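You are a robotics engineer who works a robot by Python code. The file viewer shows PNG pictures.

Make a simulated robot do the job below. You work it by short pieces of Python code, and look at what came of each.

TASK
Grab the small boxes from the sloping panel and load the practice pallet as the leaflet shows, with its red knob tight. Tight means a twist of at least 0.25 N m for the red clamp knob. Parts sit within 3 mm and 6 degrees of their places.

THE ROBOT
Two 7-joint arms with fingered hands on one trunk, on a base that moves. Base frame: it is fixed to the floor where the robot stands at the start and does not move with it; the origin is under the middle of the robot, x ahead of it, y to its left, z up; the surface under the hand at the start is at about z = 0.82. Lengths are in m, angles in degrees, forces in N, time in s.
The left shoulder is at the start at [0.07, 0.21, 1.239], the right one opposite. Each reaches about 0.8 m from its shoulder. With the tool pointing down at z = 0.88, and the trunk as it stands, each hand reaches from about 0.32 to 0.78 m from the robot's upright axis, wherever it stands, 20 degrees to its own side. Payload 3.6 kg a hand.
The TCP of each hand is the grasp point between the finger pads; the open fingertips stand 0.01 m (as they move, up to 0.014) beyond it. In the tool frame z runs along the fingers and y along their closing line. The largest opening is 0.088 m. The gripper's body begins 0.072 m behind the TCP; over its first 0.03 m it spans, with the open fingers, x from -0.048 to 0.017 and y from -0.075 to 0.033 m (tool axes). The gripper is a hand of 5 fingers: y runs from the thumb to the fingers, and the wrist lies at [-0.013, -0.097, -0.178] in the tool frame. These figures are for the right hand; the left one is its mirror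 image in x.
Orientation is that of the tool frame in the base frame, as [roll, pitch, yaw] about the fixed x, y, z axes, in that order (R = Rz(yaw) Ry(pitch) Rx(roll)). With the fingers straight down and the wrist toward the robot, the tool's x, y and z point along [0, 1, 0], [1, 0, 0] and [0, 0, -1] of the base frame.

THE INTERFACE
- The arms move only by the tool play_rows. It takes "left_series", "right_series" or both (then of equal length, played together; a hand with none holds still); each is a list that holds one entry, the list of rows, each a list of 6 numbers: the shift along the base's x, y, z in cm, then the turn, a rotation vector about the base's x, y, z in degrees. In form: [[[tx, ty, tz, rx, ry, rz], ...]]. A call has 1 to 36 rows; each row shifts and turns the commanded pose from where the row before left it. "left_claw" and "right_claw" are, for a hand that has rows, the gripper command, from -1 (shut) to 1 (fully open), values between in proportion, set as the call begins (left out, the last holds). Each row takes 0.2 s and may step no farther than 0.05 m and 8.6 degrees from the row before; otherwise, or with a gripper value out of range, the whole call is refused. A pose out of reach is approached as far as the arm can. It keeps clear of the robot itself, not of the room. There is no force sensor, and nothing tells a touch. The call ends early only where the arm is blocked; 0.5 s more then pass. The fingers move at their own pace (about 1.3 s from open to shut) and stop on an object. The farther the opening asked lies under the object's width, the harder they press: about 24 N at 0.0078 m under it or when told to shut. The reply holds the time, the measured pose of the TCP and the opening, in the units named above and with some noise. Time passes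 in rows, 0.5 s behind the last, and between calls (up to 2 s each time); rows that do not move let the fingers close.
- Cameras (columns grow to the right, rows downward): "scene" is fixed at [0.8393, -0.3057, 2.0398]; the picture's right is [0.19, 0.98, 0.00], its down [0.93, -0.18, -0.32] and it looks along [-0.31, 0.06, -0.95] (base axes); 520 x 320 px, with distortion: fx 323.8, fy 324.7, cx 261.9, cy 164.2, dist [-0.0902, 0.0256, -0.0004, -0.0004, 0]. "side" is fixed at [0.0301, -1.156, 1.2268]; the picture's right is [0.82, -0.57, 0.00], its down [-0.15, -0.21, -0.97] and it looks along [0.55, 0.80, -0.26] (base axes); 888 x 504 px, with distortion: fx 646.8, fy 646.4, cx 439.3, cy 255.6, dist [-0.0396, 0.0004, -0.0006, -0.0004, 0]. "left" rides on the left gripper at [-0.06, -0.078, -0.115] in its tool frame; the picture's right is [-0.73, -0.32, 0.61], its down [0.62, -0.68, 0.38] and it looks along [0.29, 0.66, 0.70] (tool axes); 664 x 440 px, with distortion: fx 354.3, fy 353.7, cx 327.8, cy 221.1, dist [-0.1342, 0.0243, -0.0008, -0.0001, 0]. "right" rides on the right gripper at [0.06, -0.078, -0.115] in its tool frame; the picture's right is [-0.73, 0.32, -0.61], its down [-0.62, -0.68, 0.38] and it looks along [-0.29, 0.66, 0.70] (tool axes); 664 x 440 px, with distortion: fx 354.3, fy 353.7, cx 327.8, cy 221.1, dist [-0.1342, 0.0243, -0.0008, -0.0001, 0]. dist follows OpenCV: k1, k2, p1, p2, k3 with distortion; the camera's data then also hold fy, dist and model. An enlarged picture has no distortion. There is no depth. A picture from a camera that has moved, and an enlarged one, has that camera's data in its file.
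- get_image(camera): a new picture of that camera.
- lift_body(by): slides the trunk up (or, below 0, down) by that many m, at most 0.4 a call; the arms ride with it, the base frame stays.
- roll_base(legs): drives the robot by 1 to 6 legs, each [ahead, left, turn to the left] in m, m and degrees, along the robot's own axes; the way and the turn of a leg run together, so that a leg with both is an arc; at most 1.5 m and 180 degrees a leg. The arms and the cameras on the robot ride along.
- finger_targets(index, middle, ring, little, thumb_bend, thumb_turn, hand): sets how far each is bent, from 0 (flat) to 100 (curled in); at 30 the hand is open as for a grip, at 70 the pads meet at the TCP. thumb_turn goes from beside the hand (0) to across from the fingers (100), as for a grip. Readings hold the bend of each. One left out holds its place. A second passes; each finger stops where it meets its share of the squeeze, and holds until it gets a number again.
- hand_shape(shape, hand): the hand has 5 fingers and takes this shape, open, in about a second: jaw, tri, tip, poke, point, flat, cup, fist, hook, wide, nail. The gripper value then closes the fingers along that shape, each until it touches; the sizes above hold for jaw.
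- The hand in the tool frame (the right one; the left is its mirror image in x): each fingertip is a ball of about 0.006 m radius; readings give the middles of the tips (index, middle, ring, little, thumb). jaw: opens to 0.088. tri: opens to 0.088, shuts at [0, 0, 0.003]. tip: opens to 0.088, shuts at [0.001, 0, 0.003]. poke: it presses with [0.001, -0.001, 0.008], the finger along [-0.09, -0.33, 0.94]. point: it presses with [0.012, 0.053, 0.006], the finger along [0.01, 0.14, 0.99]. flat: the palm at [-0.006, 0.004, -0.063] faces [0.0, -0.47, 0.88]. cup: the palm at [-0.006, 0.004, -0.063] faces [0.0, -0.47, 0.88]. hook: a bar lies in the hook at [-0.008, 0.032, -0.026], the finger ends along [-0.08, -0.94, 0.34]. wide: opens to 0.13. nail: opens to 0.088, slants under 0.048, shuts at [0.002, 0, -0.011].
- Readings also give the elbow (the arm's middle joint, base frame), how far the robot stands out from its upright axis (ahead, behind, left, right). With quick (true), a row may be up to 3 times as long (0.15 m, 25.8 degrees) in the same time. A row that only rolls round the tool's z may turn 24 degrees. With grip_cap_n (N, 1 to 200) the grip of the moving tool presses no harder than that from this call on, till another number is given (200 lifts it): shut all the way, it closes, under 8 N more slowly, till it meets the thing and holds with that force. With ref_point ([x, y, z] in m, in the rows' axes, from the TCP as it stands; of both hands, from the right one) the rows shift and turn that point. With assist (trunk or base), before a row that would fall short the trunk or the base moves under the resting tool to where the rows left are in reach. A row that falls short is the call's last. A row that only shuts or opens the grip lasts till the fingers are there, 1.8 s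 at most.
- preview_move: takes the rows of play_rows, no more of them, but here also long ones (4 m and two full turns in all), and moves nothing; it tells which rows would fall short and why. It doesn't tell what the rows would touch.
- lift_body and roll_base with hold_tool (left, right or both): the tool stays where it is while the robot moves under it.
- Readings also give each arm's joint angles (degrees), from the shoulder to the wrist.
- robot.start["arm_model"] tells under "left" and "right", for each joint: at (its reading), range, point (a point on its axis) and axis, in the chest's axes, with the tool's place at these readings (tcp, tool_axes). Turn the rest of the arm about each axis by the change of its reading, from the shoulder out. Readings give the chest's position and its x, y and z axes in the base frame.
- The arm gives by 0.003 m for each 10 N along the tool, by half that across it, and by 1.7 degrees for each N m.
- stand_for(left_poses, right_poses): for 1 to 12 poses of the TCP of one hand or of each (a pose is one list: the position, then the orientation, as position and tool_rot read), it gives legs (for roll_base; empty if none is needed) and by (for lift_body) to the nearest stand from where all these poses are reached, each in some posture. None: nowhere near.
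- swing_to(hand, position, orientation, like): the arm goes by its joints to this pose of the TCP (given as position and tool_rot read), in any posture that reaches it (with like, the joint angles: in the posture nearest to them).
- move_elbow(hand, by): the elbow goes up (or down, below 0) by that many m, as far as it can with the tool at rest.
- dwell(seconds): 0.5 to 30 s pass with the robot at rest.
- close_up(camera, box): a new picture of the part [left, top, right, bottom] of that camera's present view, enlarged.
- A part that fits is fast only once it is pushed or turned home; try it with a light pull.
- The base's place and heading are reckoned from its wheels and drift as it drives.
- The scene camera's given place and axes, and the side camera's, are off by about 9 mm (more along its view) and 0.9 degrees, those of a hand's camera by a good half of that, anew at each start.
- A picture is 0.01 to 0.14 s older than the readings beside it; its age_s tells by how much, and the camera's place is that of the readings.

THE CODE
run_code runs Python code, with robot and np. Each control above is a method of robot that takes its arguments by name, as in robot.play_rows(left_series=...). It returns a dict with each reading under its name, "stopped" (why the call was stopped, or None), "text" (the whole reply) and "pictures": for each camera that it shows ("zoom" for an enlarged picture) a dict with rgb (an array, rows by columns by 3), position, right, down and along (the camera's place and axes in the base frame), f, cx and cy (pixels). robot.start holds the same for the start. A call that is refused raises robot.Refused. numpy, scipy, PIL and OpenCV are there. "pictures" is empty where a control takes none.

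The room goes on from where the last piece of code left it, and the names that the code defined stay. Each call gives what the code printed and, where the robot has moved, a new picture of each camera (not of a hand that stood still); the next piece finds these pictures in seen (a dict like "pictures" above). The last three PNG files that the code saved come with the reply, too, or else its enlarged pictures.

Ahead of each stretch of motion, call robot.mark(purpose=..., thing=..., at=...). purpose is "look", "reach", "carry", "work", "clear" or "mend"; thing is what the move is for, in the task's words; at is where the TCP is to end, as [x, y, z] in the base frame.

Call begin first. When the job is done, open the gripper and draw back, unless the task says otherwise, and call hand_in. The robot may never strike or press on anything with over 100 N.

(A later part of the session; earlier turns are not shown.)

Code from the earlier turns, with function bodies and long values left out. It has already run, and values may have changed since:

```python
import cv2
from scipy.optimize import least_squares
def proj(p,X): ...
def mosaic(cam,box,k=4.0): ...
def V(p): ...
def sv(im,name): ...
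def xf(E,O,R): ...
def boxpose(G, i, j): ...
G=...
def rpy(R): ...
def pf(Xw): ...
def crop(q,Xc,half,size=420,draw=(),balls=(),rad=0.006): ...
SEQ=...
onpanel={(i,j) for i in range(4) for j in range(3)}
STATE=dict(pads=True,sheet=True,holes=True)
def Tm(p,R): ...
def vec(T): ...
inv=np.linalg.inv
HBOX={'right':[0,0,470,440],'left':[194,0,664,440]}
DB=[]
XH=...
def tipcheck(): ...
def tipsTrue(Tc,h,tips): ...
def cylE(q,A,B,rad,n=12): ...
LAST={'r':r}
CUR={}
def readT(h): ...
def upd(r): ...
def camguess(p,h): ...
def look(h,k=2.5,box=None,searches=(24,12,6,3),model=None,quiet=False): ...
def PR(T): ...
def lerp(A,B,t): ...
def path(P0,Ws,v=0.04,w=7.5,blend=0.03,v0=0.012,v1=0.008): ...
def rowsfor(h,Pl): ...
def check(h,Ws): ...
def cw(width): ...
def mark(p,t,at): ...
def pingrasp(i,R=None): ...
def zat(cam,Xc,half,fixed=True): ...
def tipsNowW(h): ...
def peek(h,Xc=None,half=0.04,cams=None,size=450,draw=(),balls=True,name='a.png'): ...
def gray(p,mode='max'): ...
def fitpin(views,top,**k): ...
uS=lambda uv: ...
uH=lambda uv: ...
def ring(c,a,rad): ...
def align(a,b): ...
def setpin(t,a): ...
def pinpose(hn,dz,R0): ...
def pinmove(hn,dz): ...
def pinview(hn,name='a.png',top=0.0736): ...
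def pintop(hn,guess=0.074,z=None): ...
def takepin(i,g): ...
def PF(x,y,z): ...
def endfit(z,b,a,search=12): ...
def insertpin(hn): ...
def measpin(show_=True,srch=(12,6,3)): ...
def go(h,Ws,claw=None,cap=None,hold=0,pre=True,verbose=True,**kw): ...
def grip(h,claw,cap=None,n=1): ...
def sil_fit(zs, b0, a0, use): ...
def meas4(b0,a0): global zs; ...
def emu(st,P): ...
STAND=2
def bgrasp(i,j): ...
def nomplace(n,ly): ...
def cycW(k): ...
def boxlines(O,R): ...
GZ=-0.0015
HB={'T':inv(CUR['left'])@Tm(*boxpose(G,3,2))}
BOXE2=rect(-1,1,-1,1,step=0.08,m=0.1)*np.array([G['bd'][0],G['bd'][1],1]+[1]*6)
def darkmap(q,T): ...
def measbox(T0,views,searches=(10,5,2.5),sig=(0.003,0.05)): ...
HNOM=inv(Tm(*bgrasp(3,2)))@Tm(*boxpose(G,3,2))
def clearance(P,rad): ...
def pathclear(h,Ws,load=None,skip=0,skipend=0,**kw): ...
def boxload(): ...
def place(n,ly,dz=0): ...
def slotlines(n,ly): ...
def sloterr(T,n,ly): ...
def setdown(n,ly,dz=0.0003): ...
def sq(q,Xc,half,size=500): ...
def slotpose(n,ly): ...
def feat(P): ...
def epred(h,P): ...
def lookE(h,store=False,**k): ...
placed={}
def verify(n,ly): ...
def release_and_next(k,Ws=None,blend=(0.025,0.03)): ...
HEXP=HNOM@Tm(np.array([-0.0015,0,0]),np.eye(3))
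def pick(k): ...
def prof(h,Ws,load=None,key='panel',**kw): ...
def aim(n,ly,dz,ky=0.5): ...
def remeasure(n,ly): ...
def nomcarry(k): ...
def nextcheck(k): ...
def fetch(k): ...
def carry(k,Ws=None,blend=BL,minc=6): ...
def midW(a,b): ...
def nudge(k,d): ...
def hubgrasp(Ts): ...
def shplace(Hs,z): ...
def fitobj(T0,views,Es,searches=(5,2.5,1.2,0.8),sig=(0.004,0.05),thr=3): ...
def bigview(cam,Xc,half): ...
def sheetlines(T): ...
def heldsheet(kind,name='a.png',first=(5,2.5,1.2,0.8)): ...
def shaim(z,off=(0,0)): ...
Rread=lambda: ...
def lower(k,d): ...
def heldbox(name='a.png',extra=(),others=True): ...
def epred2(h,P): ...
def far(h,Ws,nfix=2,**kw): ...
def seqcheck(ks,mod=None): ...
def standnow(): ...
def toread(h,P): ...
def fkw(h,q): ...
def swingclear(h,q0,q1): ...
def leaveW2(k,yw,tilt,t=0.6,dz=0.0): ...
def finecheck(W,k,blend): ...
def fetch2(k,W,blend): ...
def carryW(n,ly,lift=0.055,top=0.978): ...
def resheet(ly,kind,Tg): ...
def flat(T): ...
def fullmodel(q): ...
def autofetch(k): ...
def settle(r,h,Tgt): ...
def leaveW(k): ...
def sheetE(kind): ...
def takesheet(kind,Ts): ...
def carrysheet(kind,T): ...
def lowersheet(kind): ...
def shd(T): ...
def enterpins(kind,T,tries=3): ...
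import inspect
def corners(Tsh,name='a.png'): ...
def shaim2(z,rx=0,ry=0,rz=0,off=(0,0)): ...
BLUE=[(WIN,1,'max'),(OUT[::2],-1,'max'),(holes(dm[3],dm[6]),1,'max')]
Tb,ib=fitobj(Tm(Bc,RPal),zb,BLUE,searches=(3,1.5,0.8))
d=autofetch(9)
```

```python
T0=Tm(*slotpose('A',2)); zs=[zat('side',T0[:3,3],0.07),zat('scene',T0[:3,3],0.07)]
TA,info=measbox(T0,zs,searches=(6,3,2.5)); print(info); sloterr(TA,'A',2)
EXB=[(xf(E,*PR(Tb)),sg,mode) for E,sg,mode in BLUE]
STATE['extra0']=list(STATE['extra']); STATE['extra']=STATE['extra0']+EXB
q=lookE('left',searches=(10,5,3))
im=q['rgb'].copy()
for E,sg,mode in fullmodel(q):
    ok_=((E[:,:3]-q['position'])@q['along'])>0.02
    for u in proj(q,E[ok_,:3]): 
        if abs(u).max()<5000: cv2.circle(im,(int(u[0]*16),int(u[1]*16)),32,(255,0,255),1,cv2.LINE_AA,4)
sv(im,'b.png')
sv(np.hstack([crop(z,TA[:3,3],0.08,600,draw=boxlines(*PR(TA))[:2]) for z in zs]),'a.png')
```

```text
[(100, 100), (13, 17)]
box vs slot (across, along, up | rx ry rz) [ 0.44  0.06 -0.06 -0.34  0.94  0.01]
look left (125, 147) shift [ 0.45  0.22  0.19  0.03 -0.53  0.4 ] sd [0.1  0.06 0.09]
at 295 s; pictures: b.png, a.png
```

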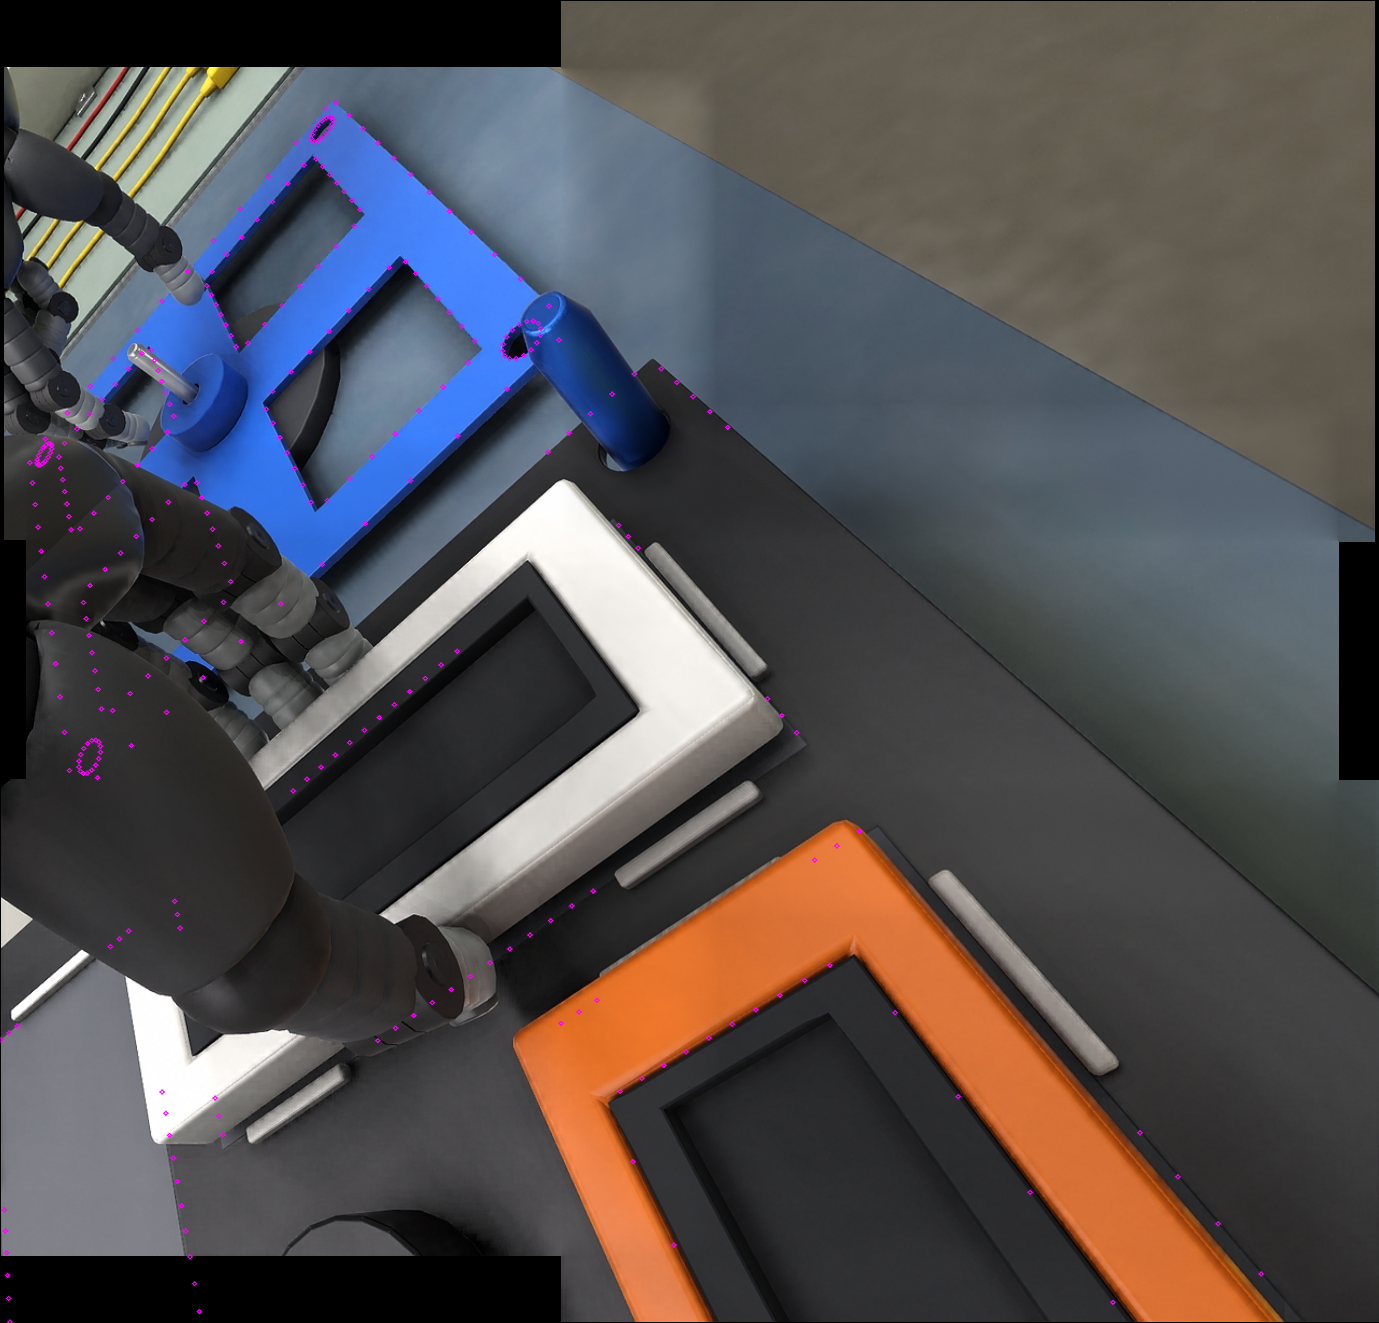

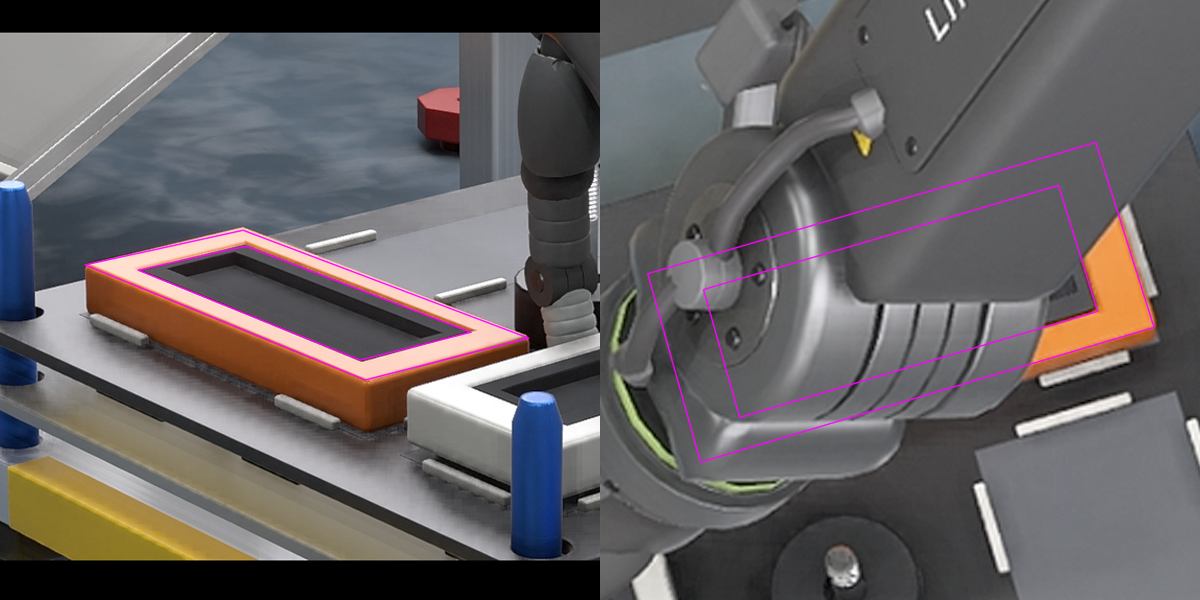

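```python
placed['A']=TA
q=lookE('left',searches=(5,3))
d=sloterr(heldbox(),'B',2)
```

```text
look left (135, 157) shift [ 0.14 -1.01 -1.26 -0.13 -0.02  0.  ] sd [0.08 0.04 0.05]
in hand [-0.9  1.4 -0.5 -1.7 -0.9  1. ] [(41, 49), (51, 52), (39, 65)]
box vs slot (across, along, up | rx ry rz) [-0.02 -0.22  3.41 -0.04 -0.55  0.93]
at 295 s; pictures: a.png
```

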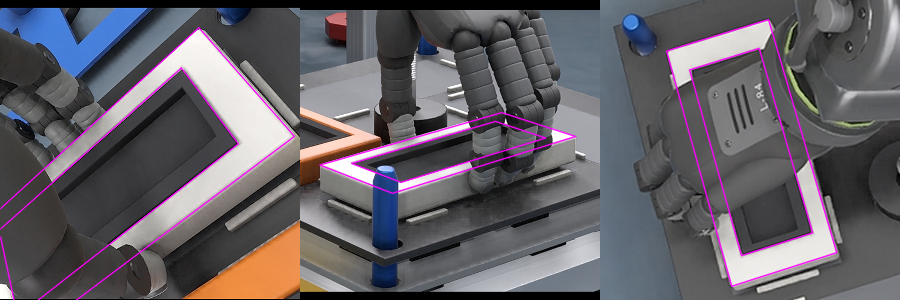

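```python
def finish(k,d):
    _,n,ly=SEQ[k]; h=min(d[2]/1000-0.0003,0.0045)
    go('left',[aim(n,ly,h,0),aim(n,ly,-0.001,0)],v=0.003,v0=0.002,v1=0.002,blend=0.0005,w=1,verbose=False)
    d=remeasure(n,ly); ok=d[2]<0.8 and abs(d[3])<0.7 and max(abs(d[0]),abs(d[1]))<1.4
    print('SEATED' if ok else 'NOT SEATED'); return d,ok
T0=CUR['left']@HB['T']; Tf,info=measbox(T0,[zat('side',T0[:3,3],0.07),zat('scene',T0[:3,3],0.07)],searches=(4,2.5)); print(info); df=sloterr(Tf,'B',2)
assert np.abs(df[:2]-d[:2]).max()<0.8
d,ok=finish(9,d)
```

```text
[(50, 54), (63, 65)]
box vs slot (across, along, up | rx ry rz) [-0.04  0.03  3.47  0.14 -0.9   0.85]
in hand [-0.8  1.5 -0.4 -2.2 -0.9  1. ] [(42, 49), (49, 52), (43, 65)]
box vs slot (across, along, up | rx ry rz) [ 0.67  0.24 -0.15 -0.22 -0.52  0.26]
SEATED
at 296 s; pictures: scene, left, side, a.png
```

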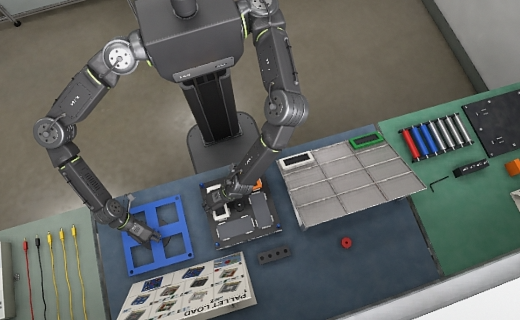

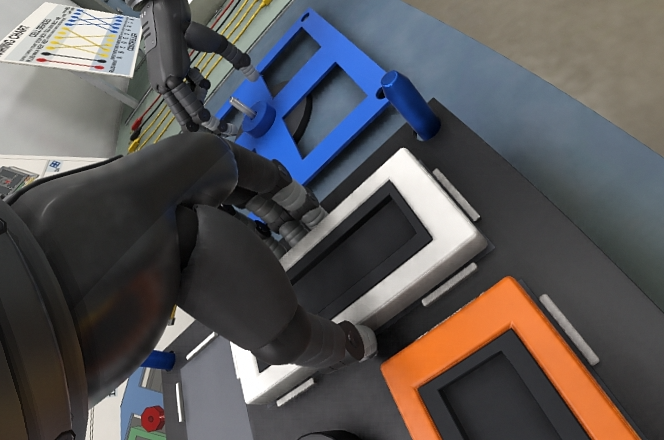

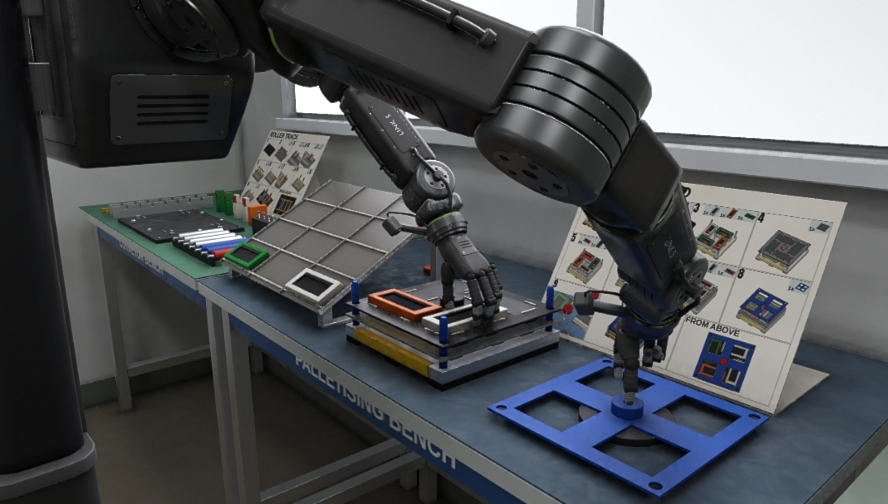

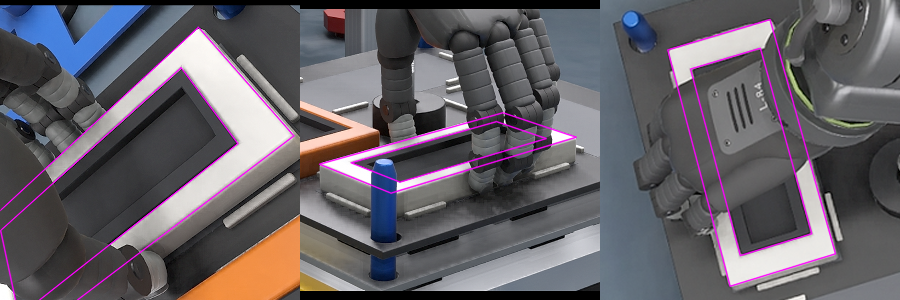

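```python
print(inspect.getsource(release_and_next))
d=autofetch(10)
```

```text
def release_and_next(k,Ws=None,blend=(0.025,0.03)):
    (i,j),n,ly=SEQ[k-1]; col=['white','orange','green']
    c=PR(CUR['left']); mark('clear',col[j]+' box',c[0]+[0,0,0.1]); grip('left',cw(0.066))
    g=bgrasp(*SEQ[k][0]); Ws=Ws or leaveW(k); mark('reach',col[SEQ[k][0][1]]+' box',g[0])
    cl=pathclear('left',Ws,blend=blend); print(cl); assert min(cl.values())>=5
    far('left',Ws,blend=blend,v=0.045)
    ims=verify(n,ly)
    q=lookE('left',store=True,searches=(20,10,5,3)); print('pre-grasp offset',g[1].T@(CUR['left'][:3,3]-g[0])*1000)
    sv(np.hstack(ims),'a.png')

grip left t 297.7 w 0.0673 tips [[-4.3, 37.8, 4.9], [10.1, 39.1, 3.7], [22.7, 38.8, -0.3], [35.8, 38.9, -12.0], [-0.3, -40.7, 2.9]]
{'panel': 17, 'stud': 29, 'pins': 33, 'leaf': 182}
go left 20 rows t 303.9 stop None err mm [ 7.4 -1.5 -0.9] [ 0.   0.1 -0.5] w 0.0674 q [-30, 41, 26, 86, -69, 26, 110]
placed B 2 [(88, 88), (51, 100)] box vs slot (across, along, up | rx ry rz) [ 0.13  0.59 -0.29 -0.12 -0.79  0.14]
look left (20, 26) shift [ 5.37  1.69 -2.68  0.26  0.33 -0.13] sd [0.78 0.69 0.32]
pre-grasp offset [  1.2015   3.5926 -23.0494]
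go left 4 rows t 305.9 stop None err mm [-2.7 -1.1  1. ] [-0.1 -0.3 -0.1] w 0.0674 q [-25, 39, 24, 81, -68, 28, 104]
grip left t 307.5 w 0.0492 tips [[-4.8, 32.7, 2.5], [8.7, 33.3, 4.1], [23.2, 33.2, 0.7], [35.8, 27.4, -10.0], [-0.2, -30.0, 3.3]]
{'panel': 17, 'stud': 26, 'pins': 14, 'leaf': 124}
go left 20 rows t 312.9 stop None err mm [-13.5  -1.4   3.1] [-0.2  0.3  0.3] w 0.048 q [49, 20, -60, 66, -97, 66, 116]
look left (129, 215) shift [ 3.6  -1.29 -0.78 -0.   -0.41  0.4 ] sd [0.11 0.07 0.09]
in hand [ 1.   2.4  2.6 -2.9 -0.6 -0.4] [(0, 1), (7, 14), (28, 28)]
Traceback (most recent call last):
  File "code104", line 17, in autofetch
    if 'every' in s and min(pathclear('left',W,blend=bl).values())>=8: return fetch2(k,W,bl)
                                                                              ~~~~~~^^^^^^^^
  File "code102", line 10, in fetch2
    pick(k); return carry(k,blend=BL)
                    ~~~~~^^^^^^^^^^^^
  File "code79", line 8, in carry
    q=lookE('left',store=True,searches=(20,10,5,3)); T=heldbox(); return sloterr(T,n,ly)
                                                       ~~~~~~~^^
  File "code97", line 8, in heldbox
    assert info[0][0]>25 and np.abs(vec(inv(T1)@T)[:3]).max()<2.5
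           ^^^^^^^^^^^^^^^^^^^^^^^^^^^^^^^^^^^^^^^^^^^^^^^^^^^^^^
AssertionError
at 313 s; pictures: scene, left, side, b.png, a.png
```

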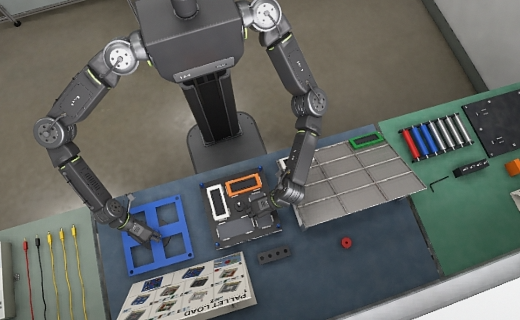

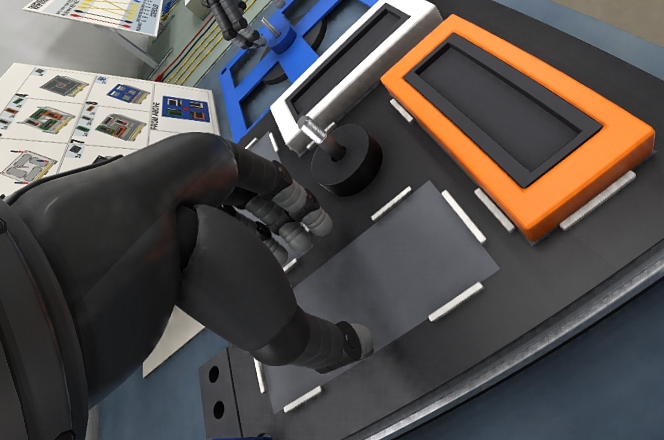

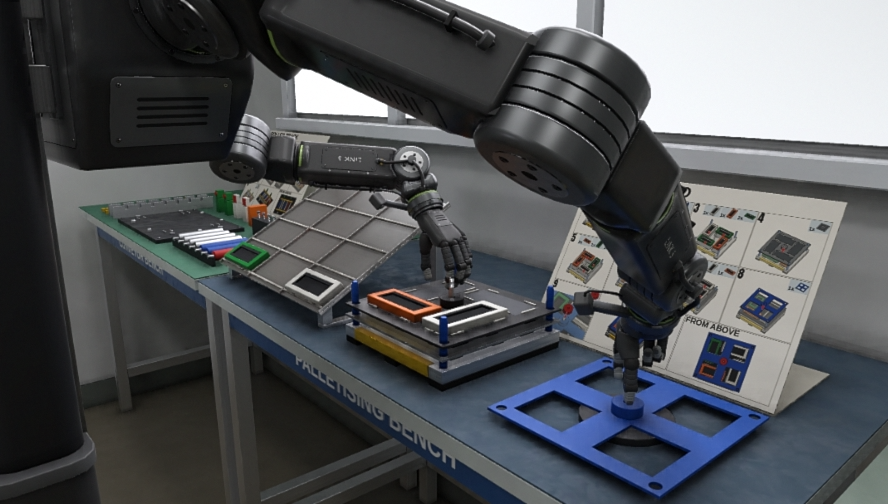

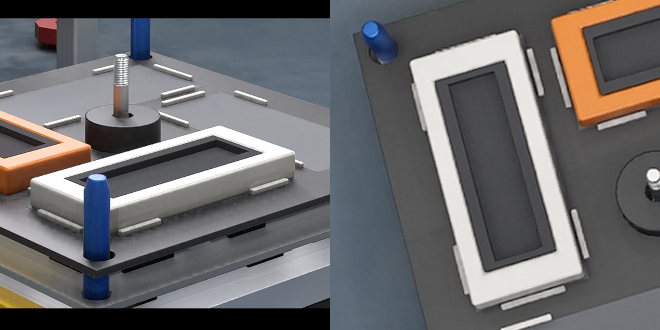

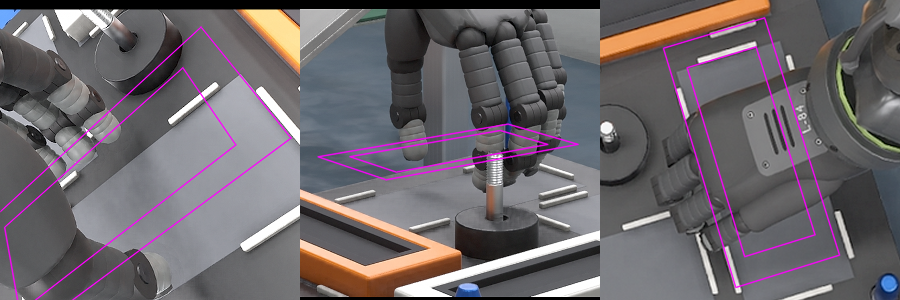

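```python
onpanel.add((0,2))
ims=[]
for ij in [(0,2),(0,0)]:
    T0=Tm(*boxpose(G,*ij)); zs=[zat('side',T0[:3,3],0.08),zat('scene',T0[:3,3],0.08)]
    T,info=measbox(T0,zs,searches=(8,4,2.5)); print(ij,info,np.round(vec(inv(T0)@T),2))
    ims.append(np.hstack([crop(z,T0[:3,3],0.10,500,draw=boxlines(*PR(T0))[:2]) for z in zs]))
sv(np.vstack(ims),'a.png')
r=LAST['r']; print({k:v for k,v in r.items() if k not in('pictures','text')})
```

```text
(0, 2) [(97, 100), (100, 100)] [-0.12 -0.05 -0.14 -0.1  -0.9   0.07]
(0, 0) [(97, 100), (26, 33)] [-0.13  0.25  0.02 -0.39  0.73  0.01]
{'stopped': None, 'time': 312.9, 'left_position': [0.6304, -0.2682, 0.9118], 'left_tool_rot': [179.8, 0.3, 5.3], 'left_width': 0.048, 'left_shape': 'jaw', 'left_bend': [48.0, 48.0, 48.0, 49.0, 49.0, 100.0], 'left_fingertips': [[-0.0049, 0.0304, 0.0036], [0.0089, 0.0306, 0.0032], [0.0229, 0.0296, 0.0002], [0.0352, 0.0321, -0.0109], [0.0003, -0.03, 0.0013]], 'left_joint angles': [49.0, 19.8, -59.5, 65.6, -96.8, 66.2, 115.9], 'left_elbow': [0.3668, -0.0517, 1.1324], 'right_position': [0.6377, -0.6764, 0.8719], 'right_tool_rot': [-179.8, -0.4, 135.0], 'right_width': 0.0528, 'right_shape': 'tri', 'right_bend': [45.0, 45.0, 95.0, 96.0, 46.0, 99.0], 'right_fingertips': [[0.0076, 0.0334, 0.0032], [-0.0069, 0.033, 0.0027], [-0.0205, -0.0061, -0.047], [-0.0309, -0.007, -0.0526], [0.0, -0.0337, 0.0017]], 'right_joint angles': [40.5, 67.2, -73.5, 82.8, 102.1, -26.1, -41.2], 'right_elbow': [0.3444, -0.8348, 1.2106], "left joints allow a turn about the tool's z of": [30.0, -40.0], 'trunk travel left (down, up)': [-0.852, 0.088], 'robot x, y, heading': [0.1079, -0.3828, 7.8], 'stands out': [0.601, 0.267, 0.368, 0.548], 'chest position': [0.111, -0.3798, 1.3158], 'chest axes': [[0.9903, 0.1386, -0.0028], [-0.1386,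 0.9904, 0.0011], [0.0029, -0.0007, 1.0]]}
at 313 s; pictures: a.png
```

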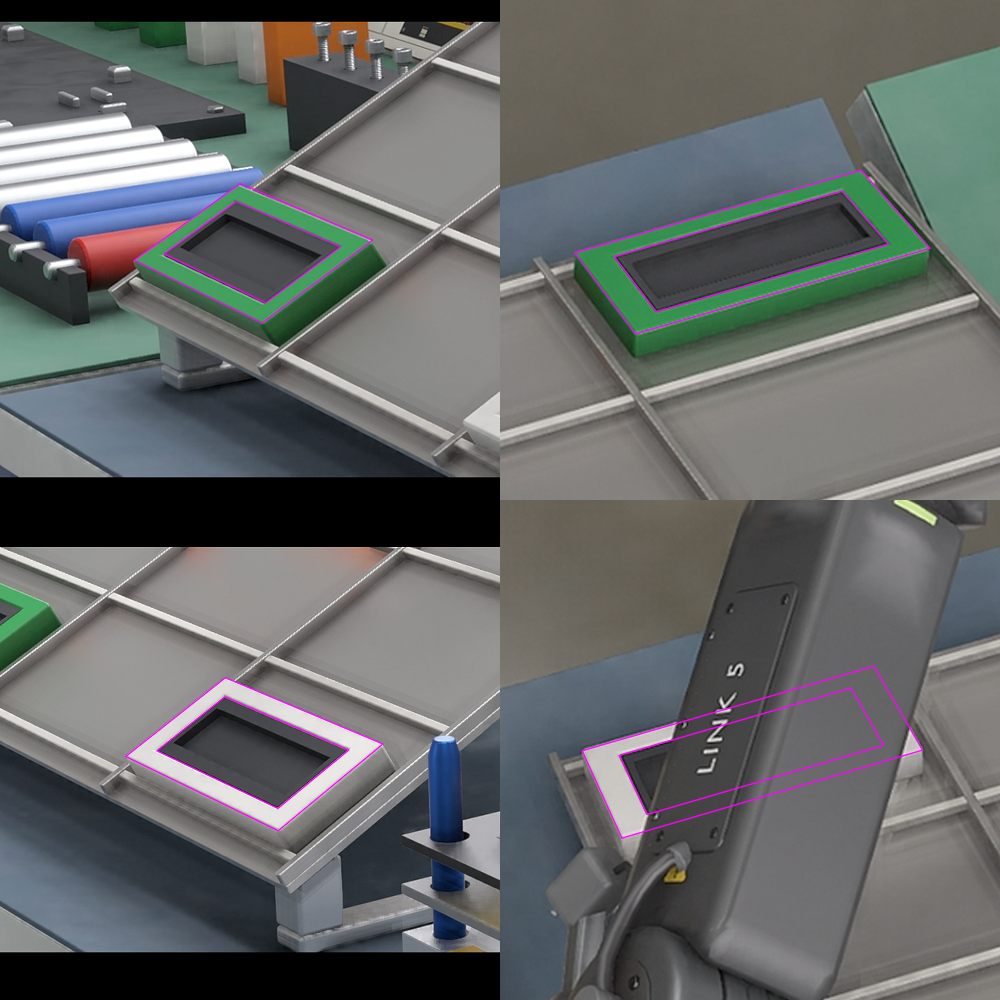

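```python
for d_ in [x for x in DB if x['h']=='left' and x['st']==STAND][-30:]:
    t=d_['true']@inv(XH['left']); print(np.round(t[:3,3],3),np.round((t[:3,3]-d_['tcp'][:3,3])*1000,1),np.round(d_['q']).astype(int).tolist())
q=lookE('left',searches=(8,4,3)); print(pf(CUR['left'][:3,3])*1000, pf(nomplace('D',2)[0])*1000)
bl=(0.025,0.05,0.03)
for W in [leaveW(10)]+[leaveW2(10,yw,28,t) for yw,t in((-25,0.7),(-45,0.7))]:
    print(finecheck(W,10,bl)[:150],pathclear('left',W,blend=bl))
sv(q['rgb'][::2,::2],'a.png')
```

```text
[0.593 0.053 0.986] [ 6.5 -9.1  2.3] [28, 75, -60, 105, -19, -25, 98]
[ 0.651 -0.417  0.892] [ 1.4 -7.7  1.1] [65, -2, -96, 42, 112, -46, -65]
[ 0.57  -0.28   0.892] [ 2.3 -7.1  2.6] [66, 31, -101, 82, 104, -38, -56]
[ 0.567 -0.281  0.888] [ 3.  -7.7  1.3] [66, 31, -102, 82, 104, -39, -56]
[ 0.567 -0.281  0.884] [ 3.3 -6.9  1.9] [66, 31, -102, 83, 103, -37, -56]
[ 0.606 -0.092  0.987] [ 4.8 -9.2  1.2] [38, 60, -72, 116, -14, -51, 88]
[ 0.549 -0.389  0.89 ] [ 2.9 -5.8  2.1] [76, 2, -123, 96, 31, -72, 117]
[ 0.544 -0.391  0.887] [ 3.  -5.1  1.6] [75, 2, -123, 96, 31, -73, 117]
[ 0.543 -0.389  0.883] [ 3.1 -6.   1.6] [75, 2, -124, 96, 30, -73, 118]
[0.51  0.192 0.949] [ 8.8 -9.8  1. ] [53, 85, -102, 85, 84, 25, 5]
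[ 0.651 -0.416  0.892] [ 2.4 -7.1  1.9] [70, -2, -109, 42, 129, -42, -70]
[ 0.65  -0.417  0.891] [ 1.9 -7.3  1.2] [70, -2, -109, 42, 129, -42, -70]
[ 0.649 -0.413  0.889] [ 1.9 -7.7  2.3] [68, -1, -106, 44, 124, -41, -69]
[ 0.65  -0.414  0.884] [ 1.4 -8.3  1. ] [66, -2, -101, 40, 120, -44, -71]
[0.521 0.048 0.948] [ 6.7 -9.2  1. ] [18, 82, -64, 111, -43, -32, 122]
[ 0.679 -0.307  0.892] [ 2.7 -6.7  0.2] [48, 13, -73, 75, 14, -65, 65]
[ 0.68  -0.309  0.889] [ 3.3 -8.9  0.7] [48, 13, -74, 75, 14, -63, 65]
[ 0.679 -0.309  0.885] [ 3.2 -7.1  1.4] [47, 12, -74, 74, 13, -64, 65]
[0.452 0.045 0.913] [ 7.2 -8.1  1.8] [9, 83, -70, 112, -61, -42, 137]
[ 0.536 -0.323  0.911] [ 3.4 -6.2  1.8] [82, 13, -126, 109, 28, -72, 120]
[ 0.536 -0.321  0.907] [ 3.  -6.1  2.3] [81, 13, -127, 109, 28, -72, 119]
[ 0.537 -0.321  0.904] [ 3.  -6.2  1.8] [81, 14, -127, 108, 26, -72, 120]
[ 0.535 -0.096  0.948] [ 5.4 -7.5  2.6] [66, 63, -120, 122, -30, -63, 117]
[ 0.578 -0.423  0.912] [ 2.4 -7.1  1.9] [92, -4, -142, 76, -1, 15, 93]
[ 0.577 -0.421  0.908] [ 0.2 -6.1  3.1] [92, -4, -143, 76, -1, 13, 93]
[ 0.578 -0.421  0.908] [ 0.6 -5.9  3.3] [92, -4, -143, 76, -1, 13, 93]
[ 0.578 -0.422  0.907] [ 0.8 -6.9  2. ] [92, -4, -143, 76, -1, 13, 93]
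[ 0.578 -0.423  0.903] [ 0.8 -7.2  2.3] [90, -4, -141, 74, -9, 14, 98]
[0.443 0.188 0.909] [12.5 -7.8 -0.3] [-30, 41, 26, 86, -69, 26, 110]
[ 0.627 -0.277  0.913] [-3.6 -9.1  1.5] [49, 20, -60, 66, -97, 66, 116]
look left (130, 214) shift [ 0.2   0.05  0.08  0.01  0.   -0.02] sd [0.11 0.07 0.09]
[23.5794 66.7807 60.9295] [33.4653 70.0154 50.5   ]
every row is in reach {'panel': 17, 'stud': 19, 'pins': 74, 'leaf': 149}
every row is in reach {'panel': 17, 'stud': 19, 'pins': 74, 'leaf': 149}
every row is in reach {'panel': 17, 'stud': 19, 'pins': 74, 'leaf': 149}
at 313 s; pictures: scene, side, a.png
```

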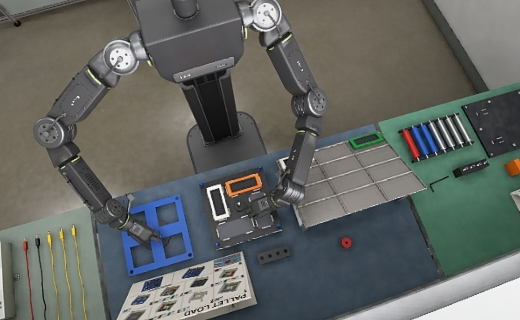

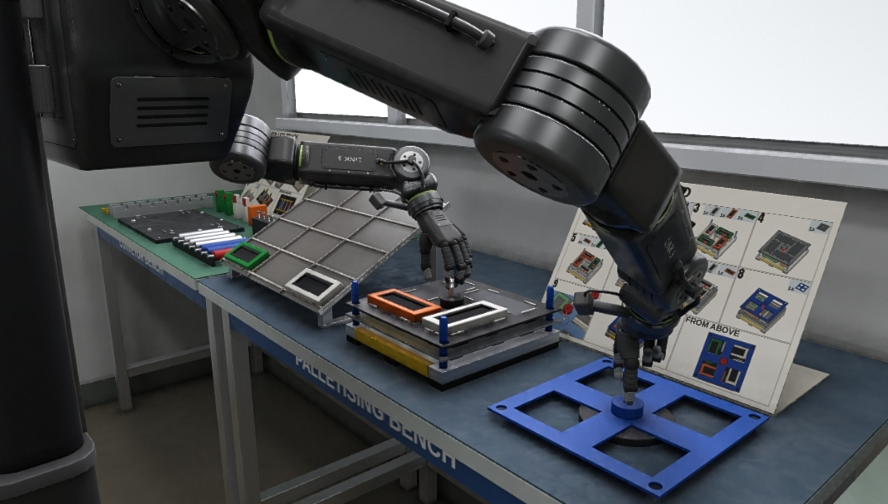

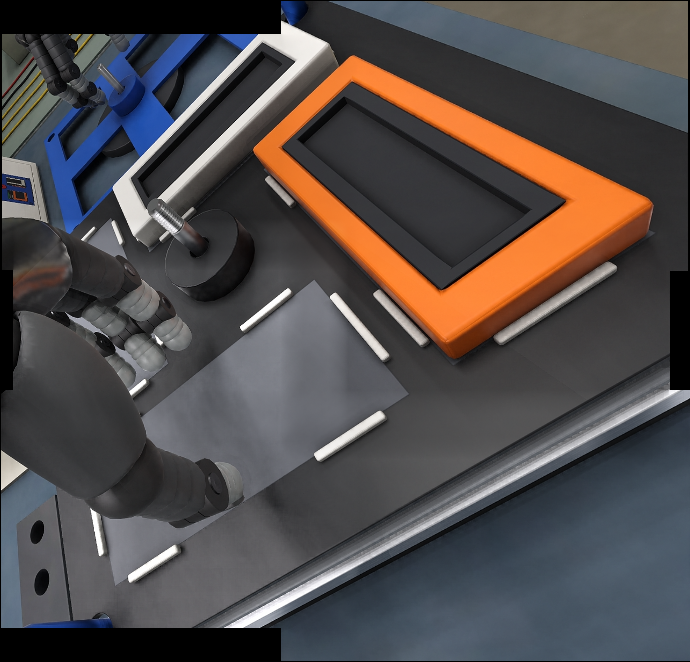

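```python
bad=[i for i,d_ in enumerate(DB) if d_['h']=='left' and d_['st']==STAND and np.round(d_['q']).astype(int).tolist()==[-30,41,26,86,-69,26,110]]
print(bad); DB.pop(bad[0])
W=leaveW(10); g=bgrasp(0,2); mark('mend','green box',g[0])
far('left',W,blend=bl,v=0.045,claw=cw(0.066))
p=mosaic('left',HBOX['left'],2.5); q0=camguess(p,'left')
T0=Tm(*boxpose(G,0,2)); q0['E']=BOXE2
T1,info=measbox(T0,[q0],searches=(25,12,6,2.5),sig=(0.006,0.01)); print(info,vec(inv(T0)@T1))
im=q0['rgb'].copy()
for Tt,col in((T0,(255,255,0)),(T1,(255,0,255))):
    for Pl in boxlines(*PR(Tt))[:2]: cv2.polylines(im,[(proj(q0,Pl)*16).astype(np.int32)],True,col,1,cv2.LINE_AA,4)
sv(im,'a.png')
```

```text
[85]
go left 18 rows t 317.6 stop None err mm [18.7  2.4 -0.9] [-0.6 -0.1 -0.2] w 0.0647 q [-35, 52, 16, 85, -38, 17, 90]
[(49, 51)] [-0.7339 -1.3534 12.1995  0.1397 -0.025   0.4643]
at 318 s; pictures: scene, left, side, a.png
```

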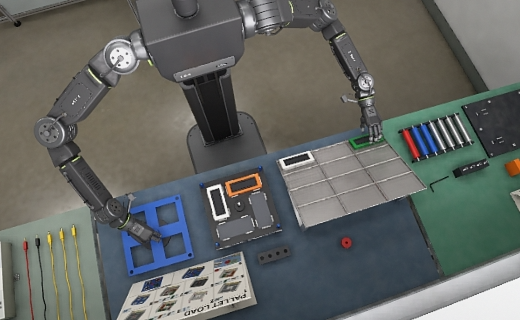

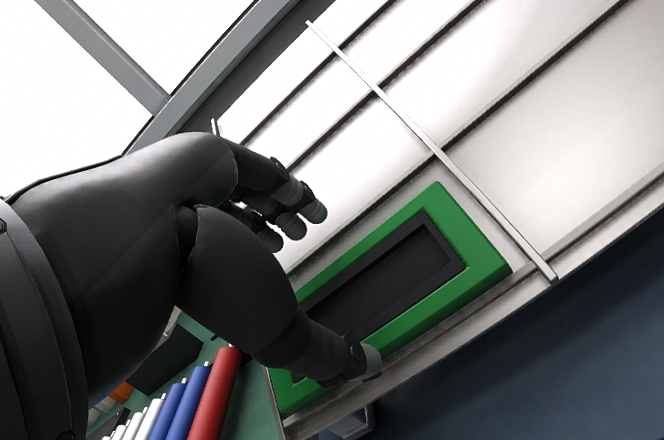

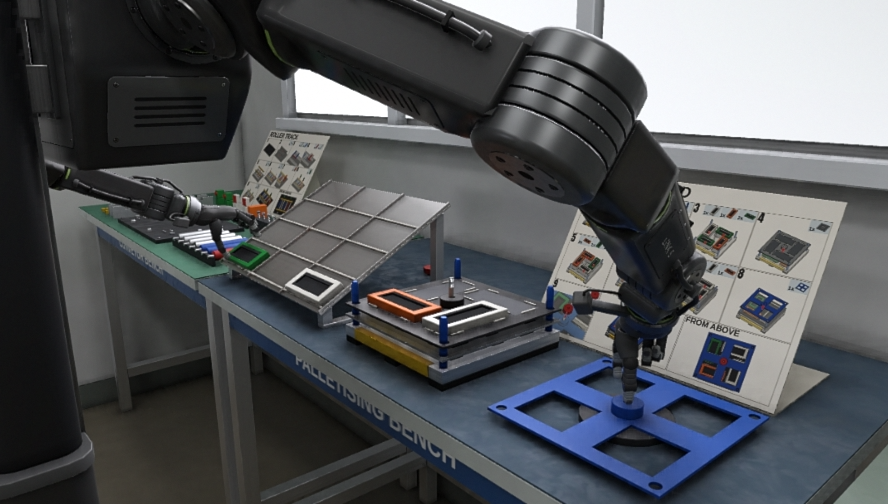

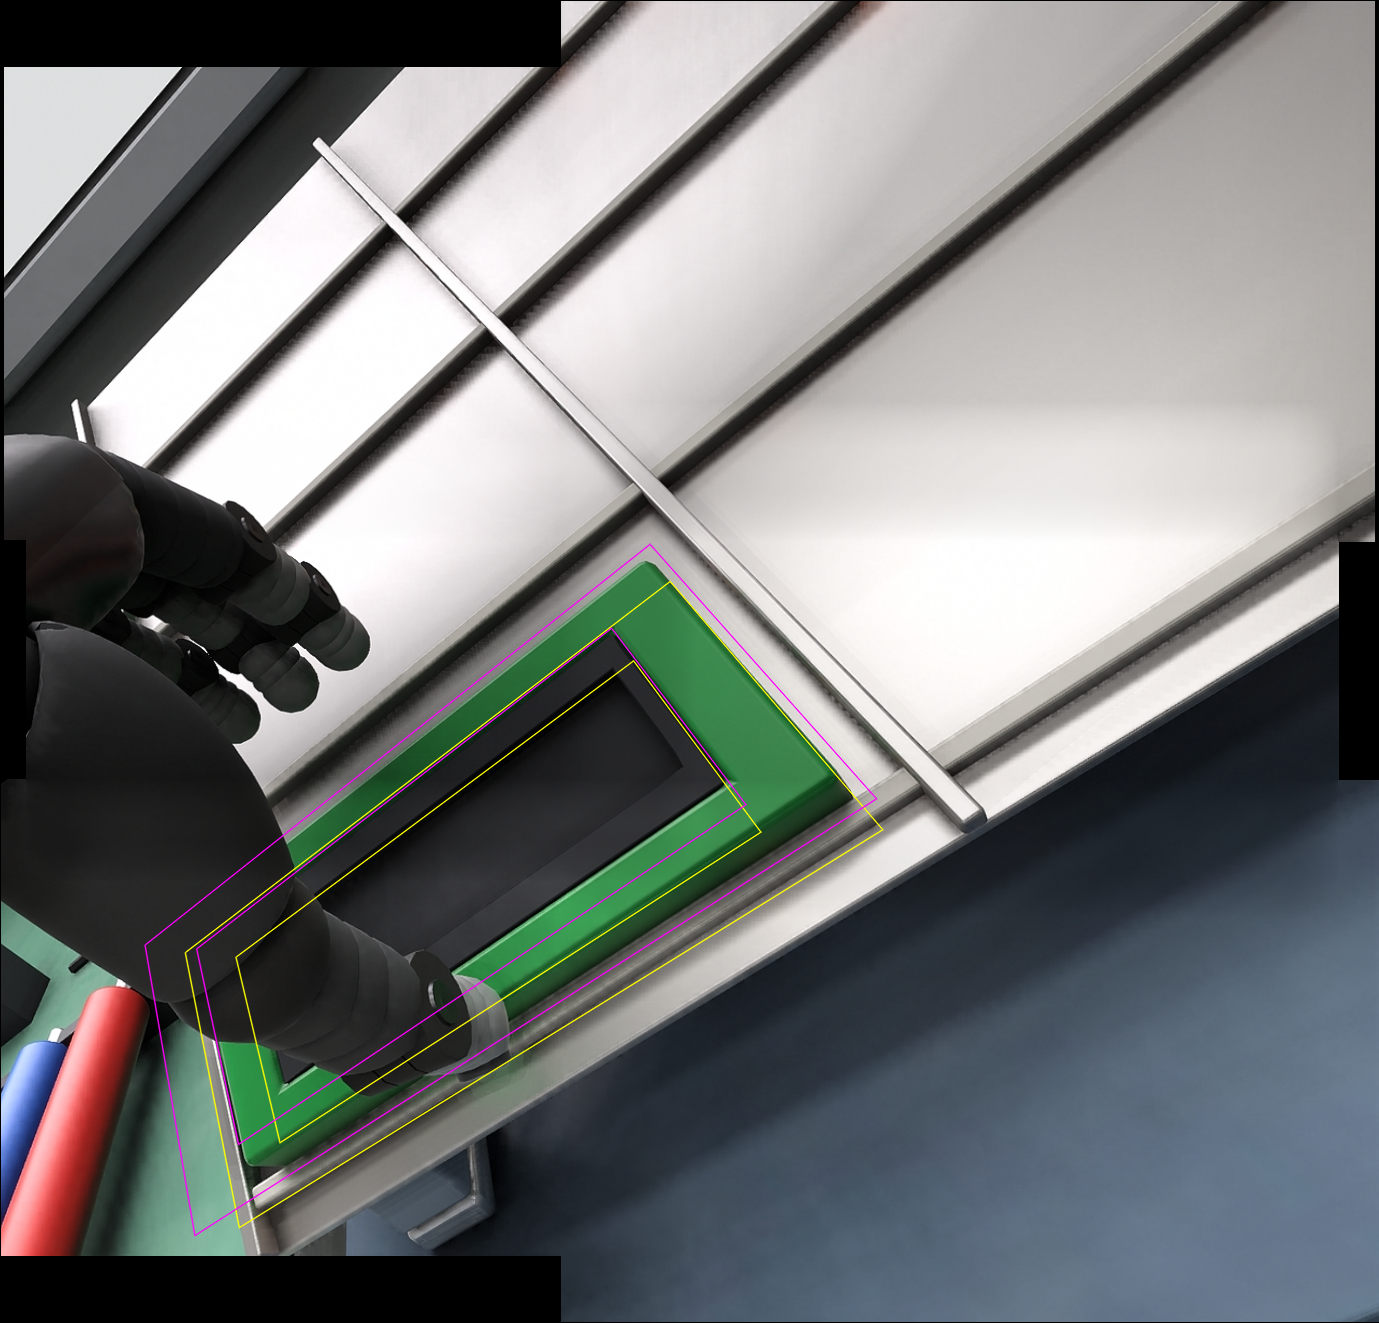

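```python
print(np.round((boxlines(np.zeros(3),np.eye(3))[1])*1000,1))
Pin=boxlines(*PR(T0))[1]; uv0=proj(q0,Pin); obs=np.array([[612,629],[737,780],[280,1088.]])
idx=[int(np.argmin(np.linalg.norm(uv0-o,axis=1))) for o in obs]; print(idx)
so=least_squares(lambda t:(proj(q0,Pin[idx]+t)-obs).ravel(),np.zeros(3),x_scale=0.001); print(so.x*1000,so.fun)
T1,info=measbox(Tm(T0[:3,3]+so.x,T0[:3,:3]),[q0],searches=(4,2.5),sig=(0.003,0.006)); print(info,vec(inv(T0)@T1))
im=q0['rgb'].copy()
for Pl in boxlines(*PR(T1))[:2]: cv2.polylines(im,[(proj(q0,Pl)*16).astype(np.int32)],True,(255,0,255),1,cv2.LINE_AA,4)
sv(im[450:1250,100:1000],'a.png')
Tn=T0@inv(T1)@CUR['left']; print('true-read',(Tn[:3,3]-readT('left')[:3,3])*1000,'tool offset',g[1].T@(Tn[:3,3]-g[0])*1000, rpy(Tn[:3,:3]),rpy(g[1]))
```

```text
[[ 26.8  62.5   0. ]
 [ 26.8 -62.5   0. ]
 [-26.8 -62.5   0. ]
 [-26.8  62.5   0. ]]
[1, 2, 3]
[ 48.3912  19.7365 -21.575 ] [ -7.4474 -13.9882  -0.8775  10.6312   8.5264   1.237 ]
[(16, 17)] [ 34.6854  15.3454 -41.4623  -0.0925  -0.0156   0.2044]
true-read [-27.8543 -27.4532  22.1507] tool offset [-14.6106 -18.5191 -59.8021] [151.9168   0.3223  94.6969] [151.9335  -0.0852  95.0819]
at 318 s; pictures: a.png
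```

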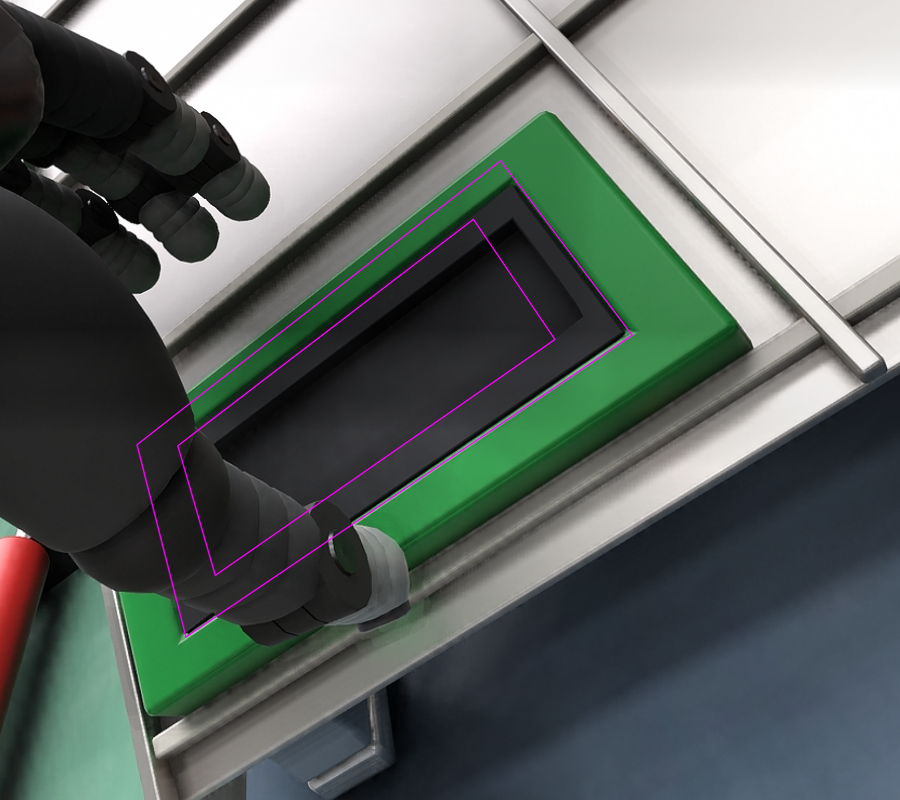

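```python
Pin=boxlines(*PR(T0))[0]; uv0=proj(q0,Pin)
idx=[int(np.argmin(np.linalg.norm(uv0-o,axis=1))) for o in obs]; print(idx)
so=least_squares(lambda t:(proj(q0,Pin[idx]+t)-obs).ravel(),np.zeros(3),x_scale=0.001); print(so.x*1000,so.fun)
T1,info=measbox(Tm(T0[:3,3]+so.x,T0[:3,:3]),[q0],searches=(4,2.5),sig=(0.003,0.006)); print(info,vec(inv(T0)@T1))
im=q0['rgb'].copy()
for Pl in boxlines(*PR(T1))[:2]: cv2.polylines(im,[(proj(q0,Pl)*16).astype(np.int32)],True,(255,0,255),1,cv2.LINE_AA,4)
sv(im[450:1250,100:1000],'a.png')
Tn=T0@inv(T1)@CUR['left']; print('true-read',(Tn[:3,3]-readT('left')[:3,3])*1000,'tool offset',g[1].T@(Tn[:3,3]-g[0])*1000, rpy(Tn[:3,:3]),rpy(g[1]))
```

```text
[1, 2, 3]
[ 9.4261 -0.187   2.3707] [ 4.3997 -2.4427 -3.1721  2.5526 -0.6905 -0.5724]
[(68, 69)] [10.4347 -0.2325 -3.8928 -0.2961 -0.5458  0.2498]
true-read [ 9.92   -8.5273  0.5082] tool offset [  0.8627   5.9678 -22.1928] [152.4478   0.1239  94.7564] [151.9335  -0.0852  95.0819]
at 318 s; pictures: a.png
```

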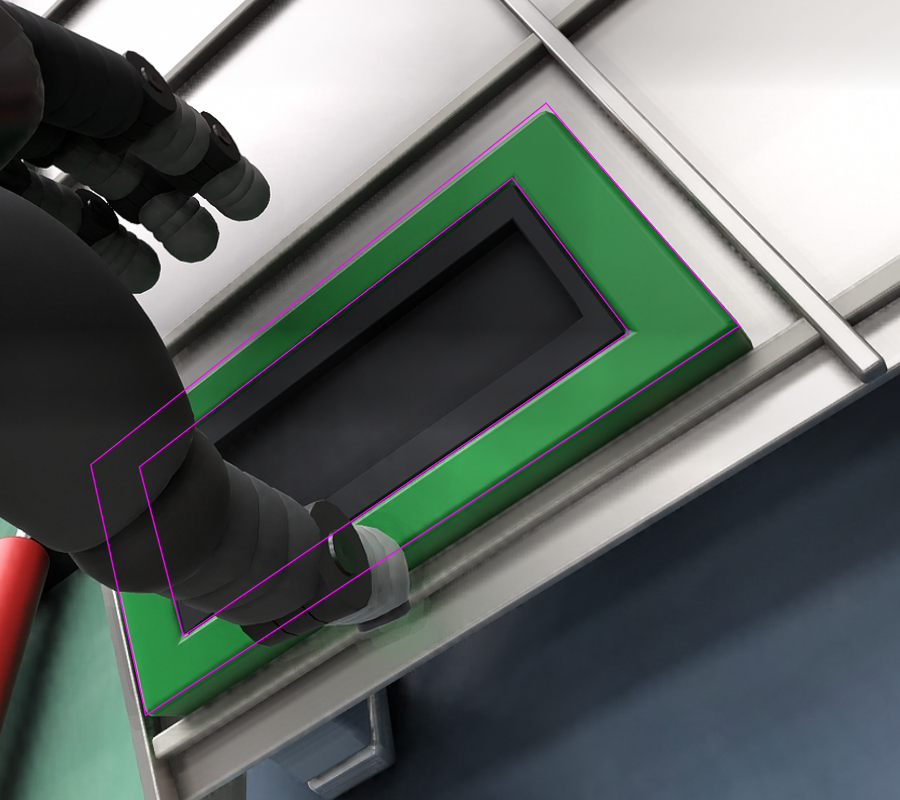

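```python
T2_,info=fitobj(T1,[q0],[(BOXE2,-1,'red')],searches=(2.5,1.5,0.8),sig=(0.006,0.004),thr=6); print(info,vec(inv(T0)@T2_))
im=q0['rgb'].copy()
for Pl in boxlines(*PR(T2_))[:2]: cv2.polylines(im,[(proj(q0,Pl)*16).astype(np.int32)],True,(255,0,255),1,cv2.LINE_AA,4)
Tn=T0@inv(T2_)@CUR['left']; print('true-read',(Tn[:3,3]-readT('left')[:3,3])*1000,'tool offset',g[1].T@(Tn[:3,3]-g[0])*1000, rpy(Tn[:3,:3]),rpy(g[1]))
tips=np.array(LAST['r']['left_fingertips'])@Tn[:3,:3].T+Tn[:3,3]
zs=[zat('side',Tn[:3,3],0.07),zat('scene',Tn[:3,3],0.07)]
sv(np.hstack([im[450:1250,100:1000],np.vstack([crop(z,Tn[:3,3],0.07,400,balls=tips) for z in zs])]),'a.png'); print(GZ, HEXP, HNOM)
```

```text
[(63, 67)] [11.5243  0.0926 -6.7026 -0.1743 -0.4938  0.3344]
true-read [ 7.6659 -9.0238  2.4896] tool offset [  0.5708   4.8802 -25.0187] [152.396    0.1919  94.6243] [151.9335  -0.0852  95.0819]
-0.0015 [[-0.      1.     -0.      0.002 ]
 [ 1.      0.     -0.     -0.0015]
 [-0.      0.     -1.     -0.0015]
 [ 0.      0.      0.      1.    ]] [[-0.      1.     -0.      0.002 ]
 [ 1.      0.     -0.      0.    ]
 [-0.      0.     -1.     -0.0015]
 [ 0.      0.      0.      1.    ]]
at 318 s; pictures: a.png
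```

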